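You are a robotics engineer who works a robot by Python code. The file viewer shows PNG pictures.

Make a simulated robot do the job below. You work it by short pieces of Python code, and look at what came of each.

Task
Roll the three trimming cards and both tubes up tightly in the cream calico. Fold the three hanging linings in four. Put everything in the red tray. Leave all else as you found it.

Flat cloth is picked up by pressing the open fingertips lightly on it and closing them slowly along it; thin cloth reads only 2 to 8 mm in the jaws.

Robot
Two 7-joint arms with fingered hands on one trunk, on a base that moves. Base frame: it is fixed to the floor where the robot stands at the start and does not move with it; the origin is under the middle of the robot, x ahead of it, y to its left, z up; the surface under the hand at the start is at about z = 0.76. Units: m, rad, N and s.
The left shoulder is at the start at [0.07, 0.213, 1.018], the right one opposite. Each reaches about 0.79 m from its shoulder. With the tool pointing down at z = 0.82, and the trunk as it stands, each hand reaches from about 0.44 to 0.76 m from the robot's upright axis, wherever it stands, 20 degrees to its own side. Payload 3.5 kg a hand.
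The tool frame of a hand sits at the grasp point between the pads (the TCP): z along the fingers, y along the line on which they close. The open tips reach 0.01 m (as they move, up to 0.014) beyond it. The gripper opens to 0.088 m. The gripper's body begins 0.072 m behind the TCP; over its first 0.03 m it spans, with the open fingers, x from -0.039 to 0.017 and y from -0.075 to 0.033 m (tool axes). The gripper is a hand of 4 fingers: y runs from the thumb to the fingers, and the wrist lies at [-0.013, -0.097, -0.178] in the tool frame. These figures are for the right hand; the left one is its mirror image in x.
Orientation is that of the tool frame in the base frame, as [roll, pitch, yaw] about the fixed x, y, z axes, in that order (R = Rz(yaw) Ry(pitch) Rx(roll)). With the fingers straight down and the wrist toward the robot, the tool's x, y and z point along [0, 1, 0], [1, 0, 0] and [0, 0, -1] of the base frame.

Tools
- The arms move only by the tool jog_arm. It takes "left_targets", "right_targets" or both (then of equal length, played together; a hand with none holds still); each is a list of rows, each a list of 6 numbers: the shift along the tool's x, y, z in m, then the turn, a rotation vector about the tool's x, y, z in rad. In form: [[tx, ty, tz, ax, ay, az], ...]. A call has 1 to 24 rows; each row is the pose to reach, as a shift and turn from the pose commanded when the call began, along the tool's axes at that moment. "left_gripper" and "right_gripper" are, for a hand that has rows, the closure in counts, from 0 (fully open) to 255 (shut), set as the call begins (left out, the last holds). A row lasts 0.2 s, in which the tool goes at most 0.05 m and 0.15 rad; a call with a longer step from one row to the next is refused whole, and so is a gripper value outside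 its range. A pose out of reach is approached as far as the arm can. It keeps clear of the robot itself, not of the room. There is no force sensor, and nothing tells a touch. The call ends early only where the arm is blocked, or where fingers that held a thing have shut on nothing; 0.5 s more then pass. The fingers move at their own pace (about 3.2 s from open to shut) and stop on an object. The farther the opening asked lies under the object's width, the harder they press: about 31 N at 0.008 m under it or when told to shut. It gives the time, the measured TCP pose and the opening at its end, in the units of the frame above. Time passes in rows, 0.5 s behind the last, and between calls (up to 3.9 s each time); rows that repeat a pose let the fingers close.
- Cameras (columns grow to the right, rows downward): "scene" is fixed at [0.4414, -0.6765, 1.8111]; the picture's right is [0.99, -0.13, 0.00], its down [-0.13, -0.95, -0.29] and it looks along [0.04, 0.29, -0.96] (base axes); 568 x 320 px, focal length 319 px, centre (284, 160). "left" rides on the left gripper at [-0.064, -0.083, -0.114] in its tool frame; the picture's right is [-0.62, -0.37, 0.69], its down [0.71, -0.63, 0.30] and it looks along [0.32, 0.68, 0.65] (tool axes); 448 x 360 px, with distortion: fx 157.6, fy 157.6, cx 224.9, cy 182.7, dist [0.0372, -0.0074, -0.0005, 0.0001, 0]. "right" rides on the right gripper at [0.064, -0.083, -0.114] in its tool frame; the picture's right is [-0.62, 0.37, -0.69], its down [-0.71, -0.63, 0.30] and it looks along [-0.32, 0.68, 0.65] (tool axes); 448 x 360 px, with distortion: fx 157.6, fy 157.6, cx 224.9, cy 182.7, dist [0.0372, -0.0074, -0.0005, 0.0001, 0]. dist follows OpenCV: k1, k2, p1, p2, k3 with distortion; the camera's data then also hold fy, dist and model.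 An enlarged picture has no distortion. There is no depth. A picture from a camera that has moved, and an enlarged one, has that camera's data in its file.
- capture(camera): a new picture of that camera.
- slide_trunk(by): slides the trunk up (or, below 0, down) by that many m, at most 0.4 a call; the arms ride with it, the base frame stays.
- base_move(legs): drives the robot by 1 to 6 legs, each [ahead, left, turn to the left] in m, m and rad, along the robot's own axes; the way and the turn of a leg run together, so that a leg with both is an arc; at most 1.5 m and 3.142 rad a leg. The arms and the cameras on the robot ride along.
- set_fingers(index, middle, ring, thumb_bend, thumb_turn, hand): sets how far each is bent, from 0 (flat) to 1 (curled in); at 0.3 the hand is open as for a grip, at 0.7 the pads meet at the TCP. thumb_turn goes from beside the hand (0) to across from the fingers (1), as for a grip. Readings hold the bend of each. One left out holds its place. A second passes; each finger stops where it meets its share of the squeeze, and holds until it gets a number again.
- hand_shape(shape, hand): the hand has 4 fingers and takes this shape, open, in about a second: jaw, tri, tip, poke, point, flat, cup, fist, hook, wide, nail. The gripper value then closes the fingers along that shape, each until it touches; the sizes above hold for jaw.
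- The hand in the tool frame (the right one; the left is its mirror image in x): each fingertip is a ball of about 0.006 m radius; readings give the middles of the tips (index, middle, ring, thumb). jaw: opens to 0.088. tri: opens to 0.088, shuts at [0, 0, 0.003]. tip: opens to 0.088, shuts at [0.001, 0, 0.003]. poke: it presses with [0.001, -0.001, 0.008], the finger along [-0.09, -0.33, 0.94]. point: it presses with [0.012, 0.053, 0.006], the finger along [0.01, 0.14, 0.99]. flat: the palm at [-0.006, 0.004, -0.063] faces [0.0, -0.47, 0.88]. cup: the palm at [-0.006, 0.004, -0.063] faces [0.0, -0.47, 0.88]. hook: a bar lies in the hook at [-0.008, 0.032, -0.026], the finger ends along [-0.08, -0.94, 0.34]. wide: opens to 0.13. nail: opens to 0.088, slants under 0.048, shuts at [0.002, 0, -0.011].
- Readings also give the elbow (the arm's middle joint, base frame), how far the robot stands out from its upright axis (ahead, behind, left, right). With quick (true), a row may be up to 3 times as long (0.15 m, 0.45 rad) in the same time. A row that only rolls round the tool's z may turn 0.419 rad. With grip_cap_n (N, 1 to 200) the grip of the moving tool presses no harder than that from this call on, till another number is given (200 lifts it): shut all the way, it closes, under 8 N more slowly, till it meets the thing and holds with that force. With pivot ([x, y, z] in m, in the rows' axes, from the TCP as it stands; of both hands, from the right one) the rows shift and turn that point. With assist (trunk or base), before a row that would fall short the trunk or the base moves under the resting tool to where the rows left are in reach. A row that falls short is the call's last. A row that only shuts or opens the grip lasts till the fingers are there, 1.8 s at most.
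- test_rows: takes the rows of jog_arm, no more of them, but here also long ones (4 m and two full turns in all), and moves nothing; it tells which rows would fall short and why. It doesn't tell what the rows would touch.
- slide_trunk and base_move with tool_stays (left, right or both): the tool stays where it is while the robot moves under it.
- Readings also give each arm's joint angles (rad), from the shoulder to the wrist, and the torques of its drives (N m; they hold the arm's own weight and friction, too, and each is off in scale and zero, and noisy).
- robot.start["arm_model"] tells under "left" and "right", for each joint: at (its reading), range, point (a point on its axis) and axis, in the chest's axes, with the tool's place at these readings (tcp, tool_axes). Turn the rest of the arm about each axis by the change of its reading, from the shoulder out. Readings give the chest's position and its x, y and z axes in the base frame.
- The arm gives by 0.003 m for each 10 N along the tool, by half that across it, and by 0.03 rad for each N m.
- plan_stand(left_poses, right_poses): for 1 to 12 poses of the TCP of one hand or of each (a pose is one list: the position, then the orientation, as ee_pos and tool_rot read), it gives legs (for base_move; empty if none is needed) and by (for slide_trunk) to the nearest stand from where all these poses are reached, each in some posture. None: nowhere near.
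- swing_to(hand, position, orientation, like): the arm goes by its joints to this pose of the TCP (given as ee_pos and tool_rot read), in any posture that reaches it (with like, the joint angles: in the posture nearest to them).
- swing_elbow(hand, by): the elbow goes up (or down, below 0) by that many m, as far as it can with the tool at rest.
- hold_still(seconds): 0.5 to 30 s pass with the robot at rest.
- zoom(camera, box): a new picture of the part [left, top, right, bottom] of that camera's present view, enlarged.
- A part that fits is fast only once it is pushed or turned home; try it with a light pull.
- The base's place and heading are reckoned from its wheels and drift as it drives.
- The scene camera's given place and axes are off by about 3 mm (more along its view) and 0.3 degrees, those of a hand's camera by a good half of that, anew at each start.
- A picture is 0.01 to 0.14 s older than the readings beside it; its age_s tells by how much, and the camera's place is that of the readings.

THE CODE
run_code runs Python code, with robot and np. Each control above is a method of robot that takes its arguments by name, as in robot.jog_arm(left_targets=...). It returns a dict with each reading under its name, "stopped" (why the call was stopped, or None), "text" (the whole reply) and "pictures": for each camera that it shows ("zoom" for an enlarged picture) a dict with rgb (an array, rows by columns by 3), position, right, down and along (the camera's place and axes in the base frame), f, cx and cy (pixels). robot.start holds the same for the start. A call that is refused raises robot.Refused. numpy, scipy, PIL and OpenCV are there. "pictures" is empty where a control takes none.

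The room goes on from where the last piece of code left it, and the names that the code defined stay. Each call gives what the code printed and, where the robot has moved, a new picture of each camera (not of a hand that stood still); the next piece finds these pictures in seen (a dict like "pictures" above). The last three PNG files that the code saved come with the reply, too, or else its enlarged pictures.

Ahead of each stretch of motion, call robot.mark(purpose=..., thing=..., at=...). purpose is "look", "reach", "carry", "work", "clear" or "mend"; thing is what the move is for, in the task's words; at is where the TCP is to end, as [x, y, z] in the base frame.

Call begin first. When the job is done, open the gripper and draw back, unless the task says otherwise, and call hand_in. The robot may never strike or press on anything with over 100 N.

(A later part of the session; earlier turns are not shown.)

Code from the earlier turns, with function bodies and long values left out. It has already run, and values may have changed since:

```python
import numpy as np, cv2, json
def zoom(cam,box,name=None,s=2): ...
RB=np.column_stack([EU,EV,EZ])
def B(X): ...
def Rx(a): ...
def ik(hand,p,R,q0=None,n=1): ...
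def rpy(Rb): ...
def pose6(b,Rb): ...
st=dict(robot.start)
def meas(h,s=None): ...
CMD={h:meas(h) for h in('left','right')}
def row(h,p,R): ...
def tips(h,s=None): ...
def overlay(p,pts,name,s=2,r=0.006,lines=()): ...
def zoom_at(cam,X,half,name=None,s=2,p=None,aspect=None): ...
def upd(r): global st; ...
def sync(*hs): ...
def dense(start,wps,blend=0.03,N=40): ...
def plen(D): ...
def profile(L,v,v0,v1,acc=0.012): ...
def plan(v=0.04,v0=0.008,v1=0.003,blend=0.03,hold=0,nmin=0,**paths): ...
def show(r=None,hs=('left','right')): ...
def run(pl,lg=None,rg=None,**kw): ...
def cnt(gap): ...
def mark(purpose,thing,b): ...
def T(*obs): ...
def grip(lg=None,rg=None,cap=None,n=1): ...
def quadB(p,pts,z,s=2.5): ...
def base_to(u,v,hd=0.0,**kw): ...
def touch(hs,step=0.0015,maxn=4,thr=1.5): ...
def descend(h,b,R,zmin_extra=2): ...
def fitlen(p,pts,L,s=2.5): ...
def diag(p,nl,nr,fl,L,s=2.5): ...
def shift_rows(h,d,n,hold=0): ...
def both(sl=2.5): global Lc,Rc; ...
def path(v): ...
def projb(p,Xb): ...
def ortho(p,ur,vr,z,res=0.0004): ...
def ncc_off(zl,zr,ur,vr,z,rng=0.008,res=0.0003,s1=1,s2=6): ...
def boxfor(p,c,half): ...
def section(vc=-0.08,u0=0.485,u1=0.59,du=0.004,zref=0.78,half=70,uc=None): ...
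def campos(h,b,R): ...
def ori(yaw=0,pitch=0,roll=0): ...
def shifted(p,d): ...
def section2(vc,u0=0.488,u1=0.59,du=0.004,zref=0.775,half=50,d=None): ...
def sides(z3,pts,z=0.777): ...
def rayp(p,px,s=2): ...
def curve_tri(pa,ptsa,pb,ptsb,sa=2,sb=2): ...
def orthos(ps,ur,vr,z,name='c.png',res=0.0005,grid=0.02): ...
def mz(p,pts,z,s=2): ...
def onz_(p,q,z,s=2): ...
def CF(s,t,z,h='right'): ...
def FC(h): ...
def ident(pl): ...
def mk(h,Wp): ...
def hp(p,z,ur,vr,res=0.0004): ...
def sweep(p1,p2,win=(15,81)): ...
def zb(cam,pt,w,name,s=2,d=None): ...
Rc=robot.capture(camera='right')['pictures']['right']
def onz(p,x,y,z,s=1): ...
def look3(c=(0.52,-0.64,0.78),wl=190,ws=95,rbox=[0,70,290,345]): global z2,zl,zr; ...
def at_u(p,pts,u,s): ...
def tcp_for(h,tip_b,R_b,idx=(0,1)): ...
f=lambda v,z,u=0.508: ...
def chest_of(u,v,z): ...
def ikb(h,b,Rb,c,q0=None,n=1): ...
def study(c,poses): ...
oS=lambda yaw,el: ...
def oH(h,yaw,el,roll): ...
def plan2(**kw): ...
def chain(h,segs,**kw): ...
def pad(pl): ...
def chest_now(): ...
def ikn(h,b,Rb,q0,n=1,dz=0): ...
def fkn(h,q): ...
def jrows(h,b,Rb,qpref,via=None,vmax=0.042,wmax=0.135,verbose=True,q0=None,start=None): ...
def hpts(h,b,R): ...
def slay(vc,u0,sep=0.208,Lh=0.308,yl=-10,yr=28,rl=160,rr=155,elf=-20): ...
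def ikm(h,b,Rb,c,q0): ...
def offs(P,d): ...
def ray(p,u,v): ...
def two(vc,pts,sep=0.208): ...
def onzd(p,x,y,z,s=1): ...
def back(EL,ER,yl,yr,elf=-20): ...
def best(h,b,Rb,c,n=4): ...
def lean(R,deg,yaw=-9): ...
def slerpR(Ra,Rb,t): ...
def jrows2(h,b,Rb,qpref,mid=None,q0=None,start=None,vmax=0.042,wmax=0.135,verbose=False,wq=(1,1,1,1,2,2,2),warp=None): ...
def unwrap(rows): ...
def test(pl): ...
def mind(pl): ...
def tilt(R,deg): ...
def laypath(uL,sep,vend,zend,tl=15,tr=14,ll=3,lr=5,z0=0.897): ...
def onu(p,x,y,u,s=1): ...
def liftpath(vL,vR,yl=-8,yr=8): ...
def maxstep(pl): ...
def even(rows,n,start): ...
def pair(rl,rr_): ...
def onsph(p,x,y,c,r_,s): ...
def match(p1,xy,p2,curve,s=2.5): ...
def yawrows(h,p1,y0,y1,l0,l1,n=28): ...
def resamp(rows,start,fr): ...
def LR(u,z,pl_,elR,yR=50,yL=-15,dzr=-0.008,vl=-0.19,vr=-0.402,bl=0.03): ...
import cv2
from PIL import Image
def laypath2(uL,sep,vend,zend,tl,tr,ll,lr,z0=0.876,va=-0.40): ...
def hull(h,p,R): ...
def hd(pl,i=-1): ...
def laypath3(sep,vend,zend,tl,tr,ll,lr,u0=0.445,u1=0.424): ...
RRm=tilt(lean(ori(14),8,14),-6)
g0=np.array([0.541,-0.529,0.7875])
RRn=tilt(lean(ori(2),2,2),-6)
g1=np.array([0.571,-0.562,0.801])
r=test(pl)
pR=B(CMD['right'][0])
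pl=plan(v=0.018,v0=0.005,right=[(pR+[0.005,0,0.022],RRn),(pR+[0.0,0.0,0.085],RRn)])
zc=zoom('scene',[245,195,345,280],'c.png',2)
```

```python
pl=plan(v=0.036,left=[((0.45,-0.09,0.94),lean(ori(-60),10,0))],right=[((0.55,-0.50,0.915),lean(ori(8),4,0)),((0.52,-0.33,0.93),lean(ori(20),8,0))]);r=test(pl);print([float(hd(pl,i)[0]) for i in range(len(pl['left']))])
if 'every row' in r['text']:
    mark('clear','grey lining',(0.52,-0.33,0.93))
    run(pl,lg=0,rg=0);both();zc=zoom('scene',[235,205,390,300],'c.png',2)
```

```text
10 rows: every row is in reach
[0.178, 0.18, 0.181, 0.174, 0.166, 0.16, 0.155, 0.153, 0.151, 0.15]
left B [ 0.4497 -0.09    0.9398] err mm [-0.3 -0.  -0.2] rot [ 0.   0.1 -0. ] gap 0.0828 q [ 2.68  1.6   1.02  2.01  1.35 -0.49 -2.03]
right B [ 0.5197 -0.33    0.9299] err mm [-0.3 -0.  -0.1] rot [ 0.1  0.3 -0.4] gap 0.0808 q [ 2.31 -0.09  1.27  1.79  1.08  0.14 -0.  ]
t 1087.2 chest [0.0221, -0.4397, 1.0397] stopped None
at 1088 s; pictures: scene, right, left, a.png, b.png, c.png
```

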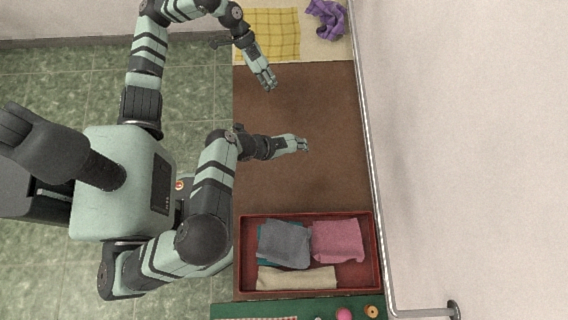

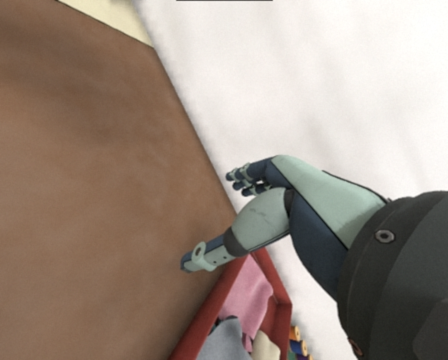

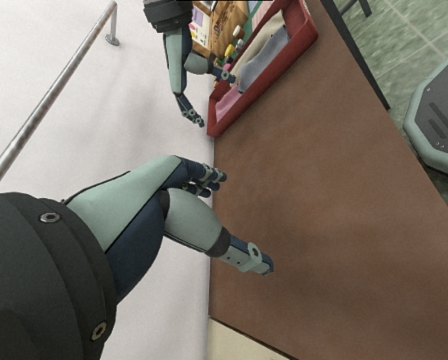

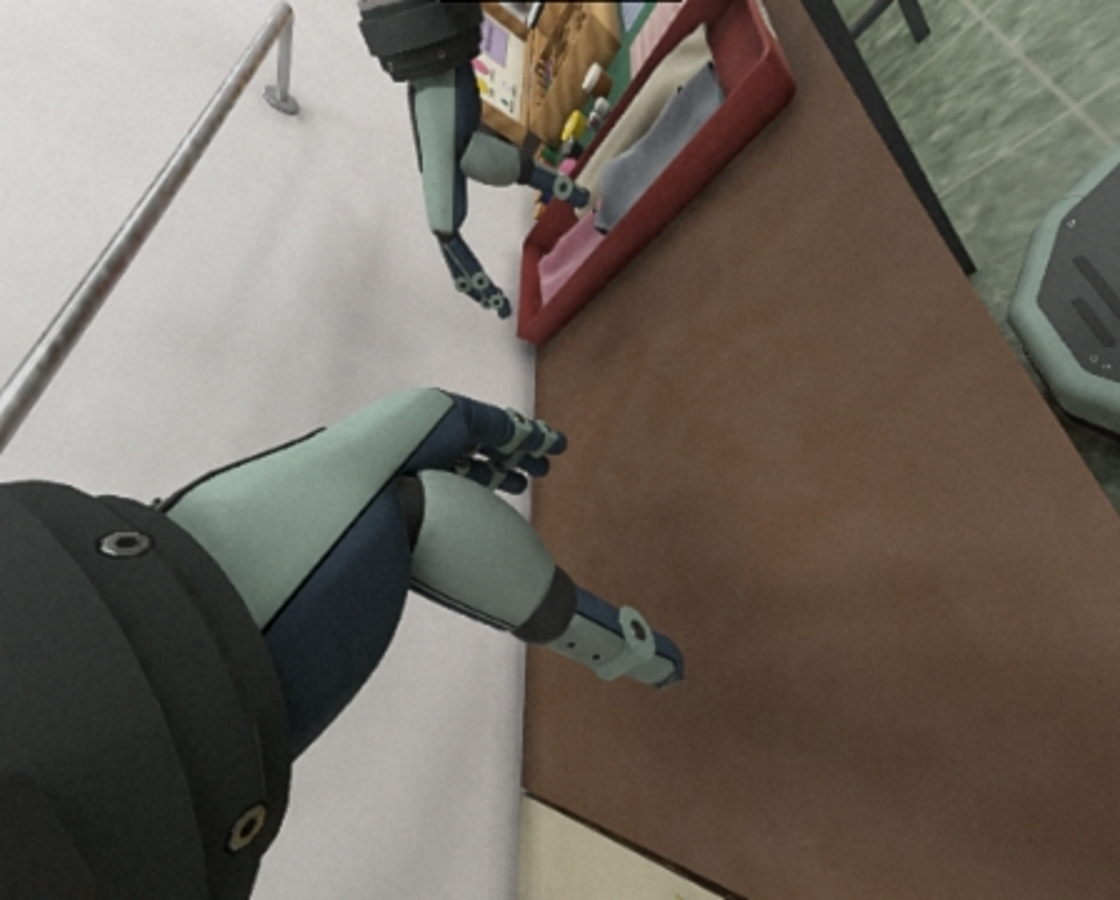

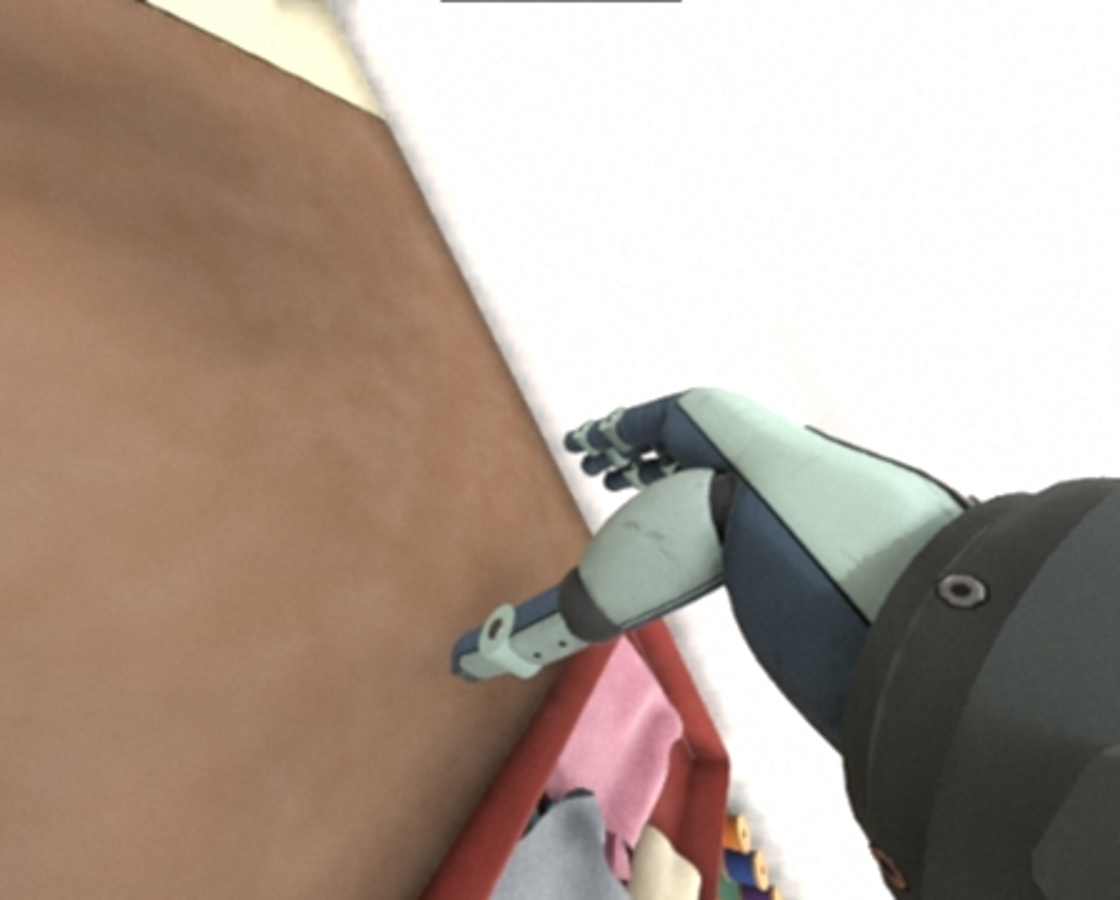

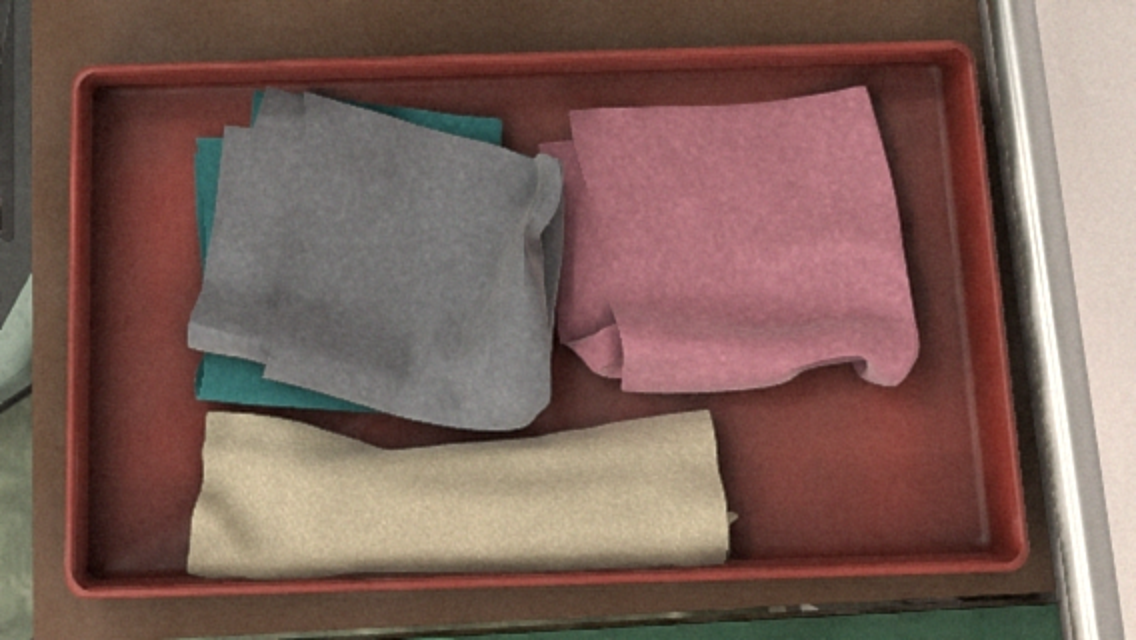

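```python
sc=robot.capture(camera='scene')['pictures']['scene']
s0=robot.start['pictures']['scene']['rgb']
Image.fromarray(np.vstack([cv2.resize(np.ascontiguousarray(s0),None,fx=2,fy=2,interpolation=cv2.INTER_CUBIC),cv2.resize(np.ascontiguousarray(sc['rgb']),None,fx=2,fy=2,interpolation=cv2.INTER_CUBIC)])).save('a.png')
for nme,P,z in (('grey',[(305,92),(265,90),(225,126),(188,345),(530,428),(558,158)],0.78),('pink',[(570,110),(538,143),(866,87),(900,385),(622,390)],0.773),('teal',[(255,92),(196,138),(196,398),(502,118)],0.77),('roll',[(207,412),(188,572),(390,450),(390,574),(708,410),(728,562)],0.778)):
    print(nme,[tuple(onz(zc,*p,z,2)[:2]) for p in P])
z1=zoom('scene',[250,255,345,297],'b.png',2)
z2=zoom('left',[205,0,320,125],'c.png',2.5)
```

```text
grey [(np.float64(0.47), np.float64(-0.514)), (np.float64(0.451), np.float64(-0.512)), (np.float64(0.431), np.float64(-0.528)), (np.float64(0.412), np.float64(-0.626)), (np.float64(0.566), np.float64(-0.669)), (np.float64(0.587), np.float64(-0.55))]
pink [(np.float64(0.595), np.float64(-0.527)), (np.float64(0.579), np.float64(-0.542)), (np.float64(0.737), np.float64(-0.523)), (np.float64(0.738), np.float64(-0.659)), (np.float64(0.61), np.float64(-0.655))]
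teal [(np.float64(0.445), np.float64(-0.511)), (np.float64(0.417), np.float64(-0.532)), (np.float64(0.414), np.float64(-0.649)), (np.float64(0.563), np.float64(-0.529))]
roll [(np.float64(0.42), np.float64(-0.656)), (np.float64(0.409), np.float64(-0.723)), (np.float64(0.502), np.float64(-0.676)), (np.float64(0.499), np.float64(-0.728)), (np.float64(0.648), np.float64(-0.666)), (np.float64(0.651), np.float64(-0.73))]
at 1092 s; pictures: a.png, b.png, c.png
```

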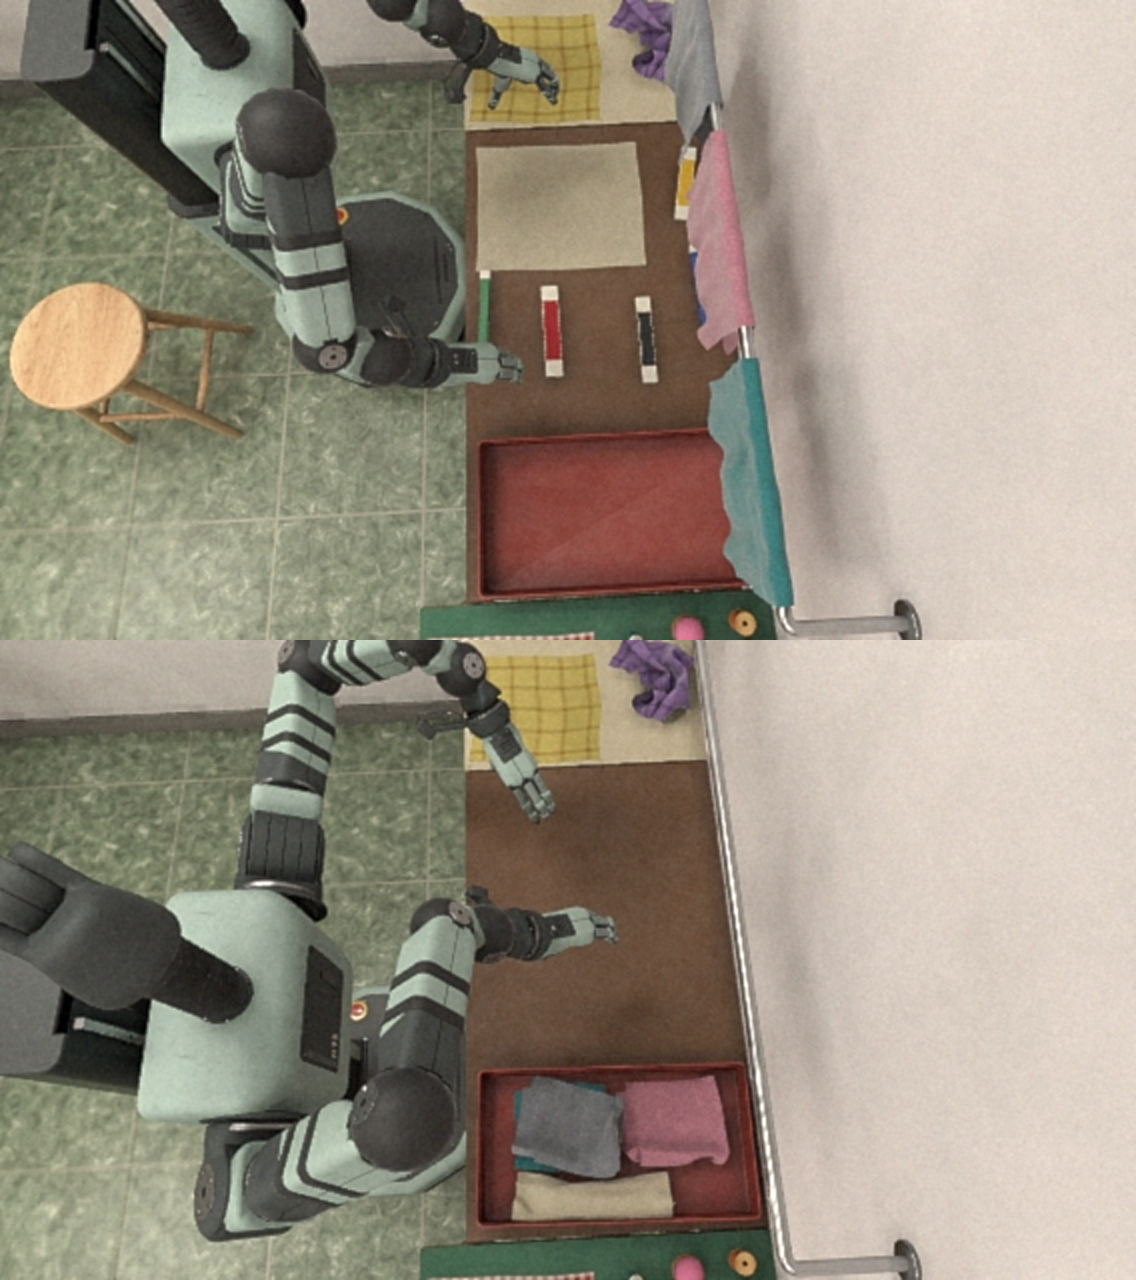

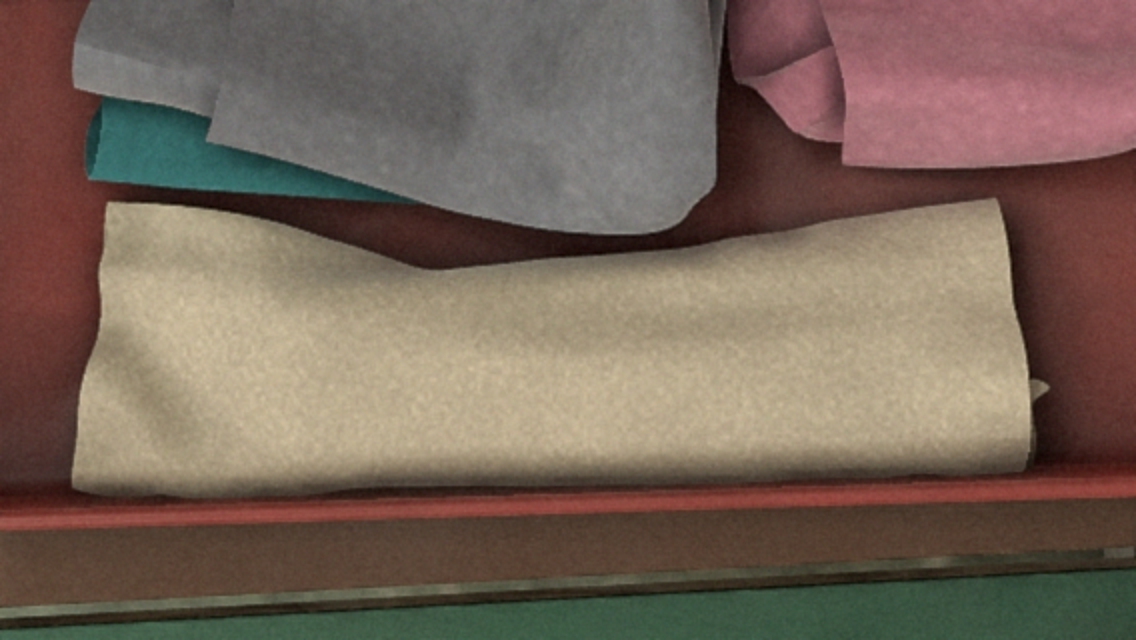

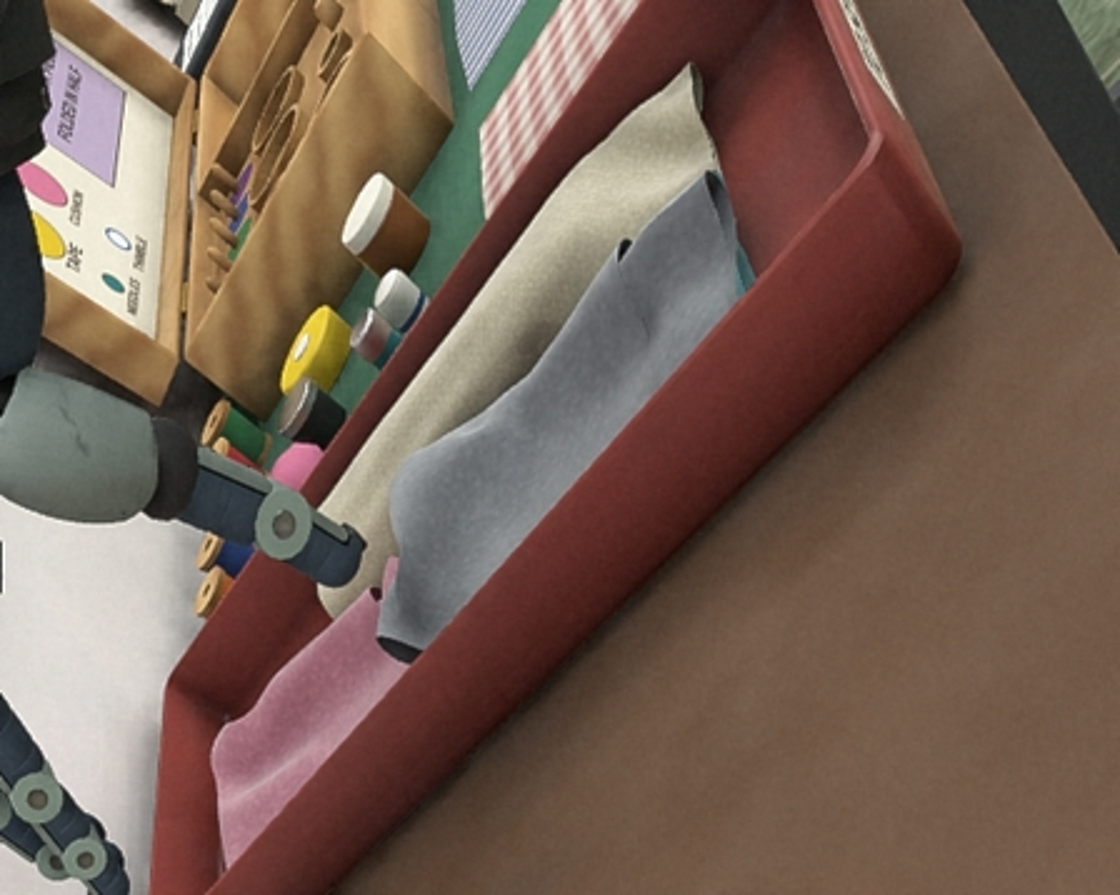

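```python
def onv(p,x,y,v,s=1):
    d=np.array(p['along'])+np.array(p['right'])*(x/s-p['cx'])/p['f']+np.array(p['down'])*(y/s-p['cy'])/p['f'];o=B(np.array(p['position']));d=RB.T@d;return (o+d*(v-o[1])/d[1]).round(3)
for nme,p,vs in (('grey hump',(412,458),(-0.635,-0.65)),('grey mid',(525,378),(-0.63,-0.645)),('grey near',(708,172),(-0.61,-0.62)),('grey corner',(378,635),(-0.54,)),('pink fold',(245,715),(-0.63,)),('roll top',(500,265),(-0.70,)),('left rim',(640,420),(-0.497,)),('right rim',(480,230),(-0.725,))):
    print(nme,[onv(z2,*p,v,2.5) for v in vs])
print(st['left_finger_gap'],st['right_finger_gap'])
```

```text
grey hump [array([ 0.551, -0.635,  0.796]), array([ 0.557, -0.65 ,  0.79 ])]
grey mid [array([ 0.498, -0.63 ,  0.78 ]), array([ 0.502, -0.645,  0.774])]
grey near [array([ 0.407, -0.61 ,  0.784]), array([ 0.409, -0.62 ,  0.779])]
grey corner [array([ 0.578, -0.54 ,  0.8  ])]
pink fold [array([ 0.7  , -0.63 ,  0.786])]
roll top [array([ 0.493, -0.7  ,  0.791])]
left rim [array([ 0.446, -0.497,  0.798])]
right rim [array([ 0.496, -0.725,  0.798])]
0.0828 0.0808
at 1092 s; pictures: none, as the robot has not moved
```

Request:
hand_in()

```text
Handed in.
```

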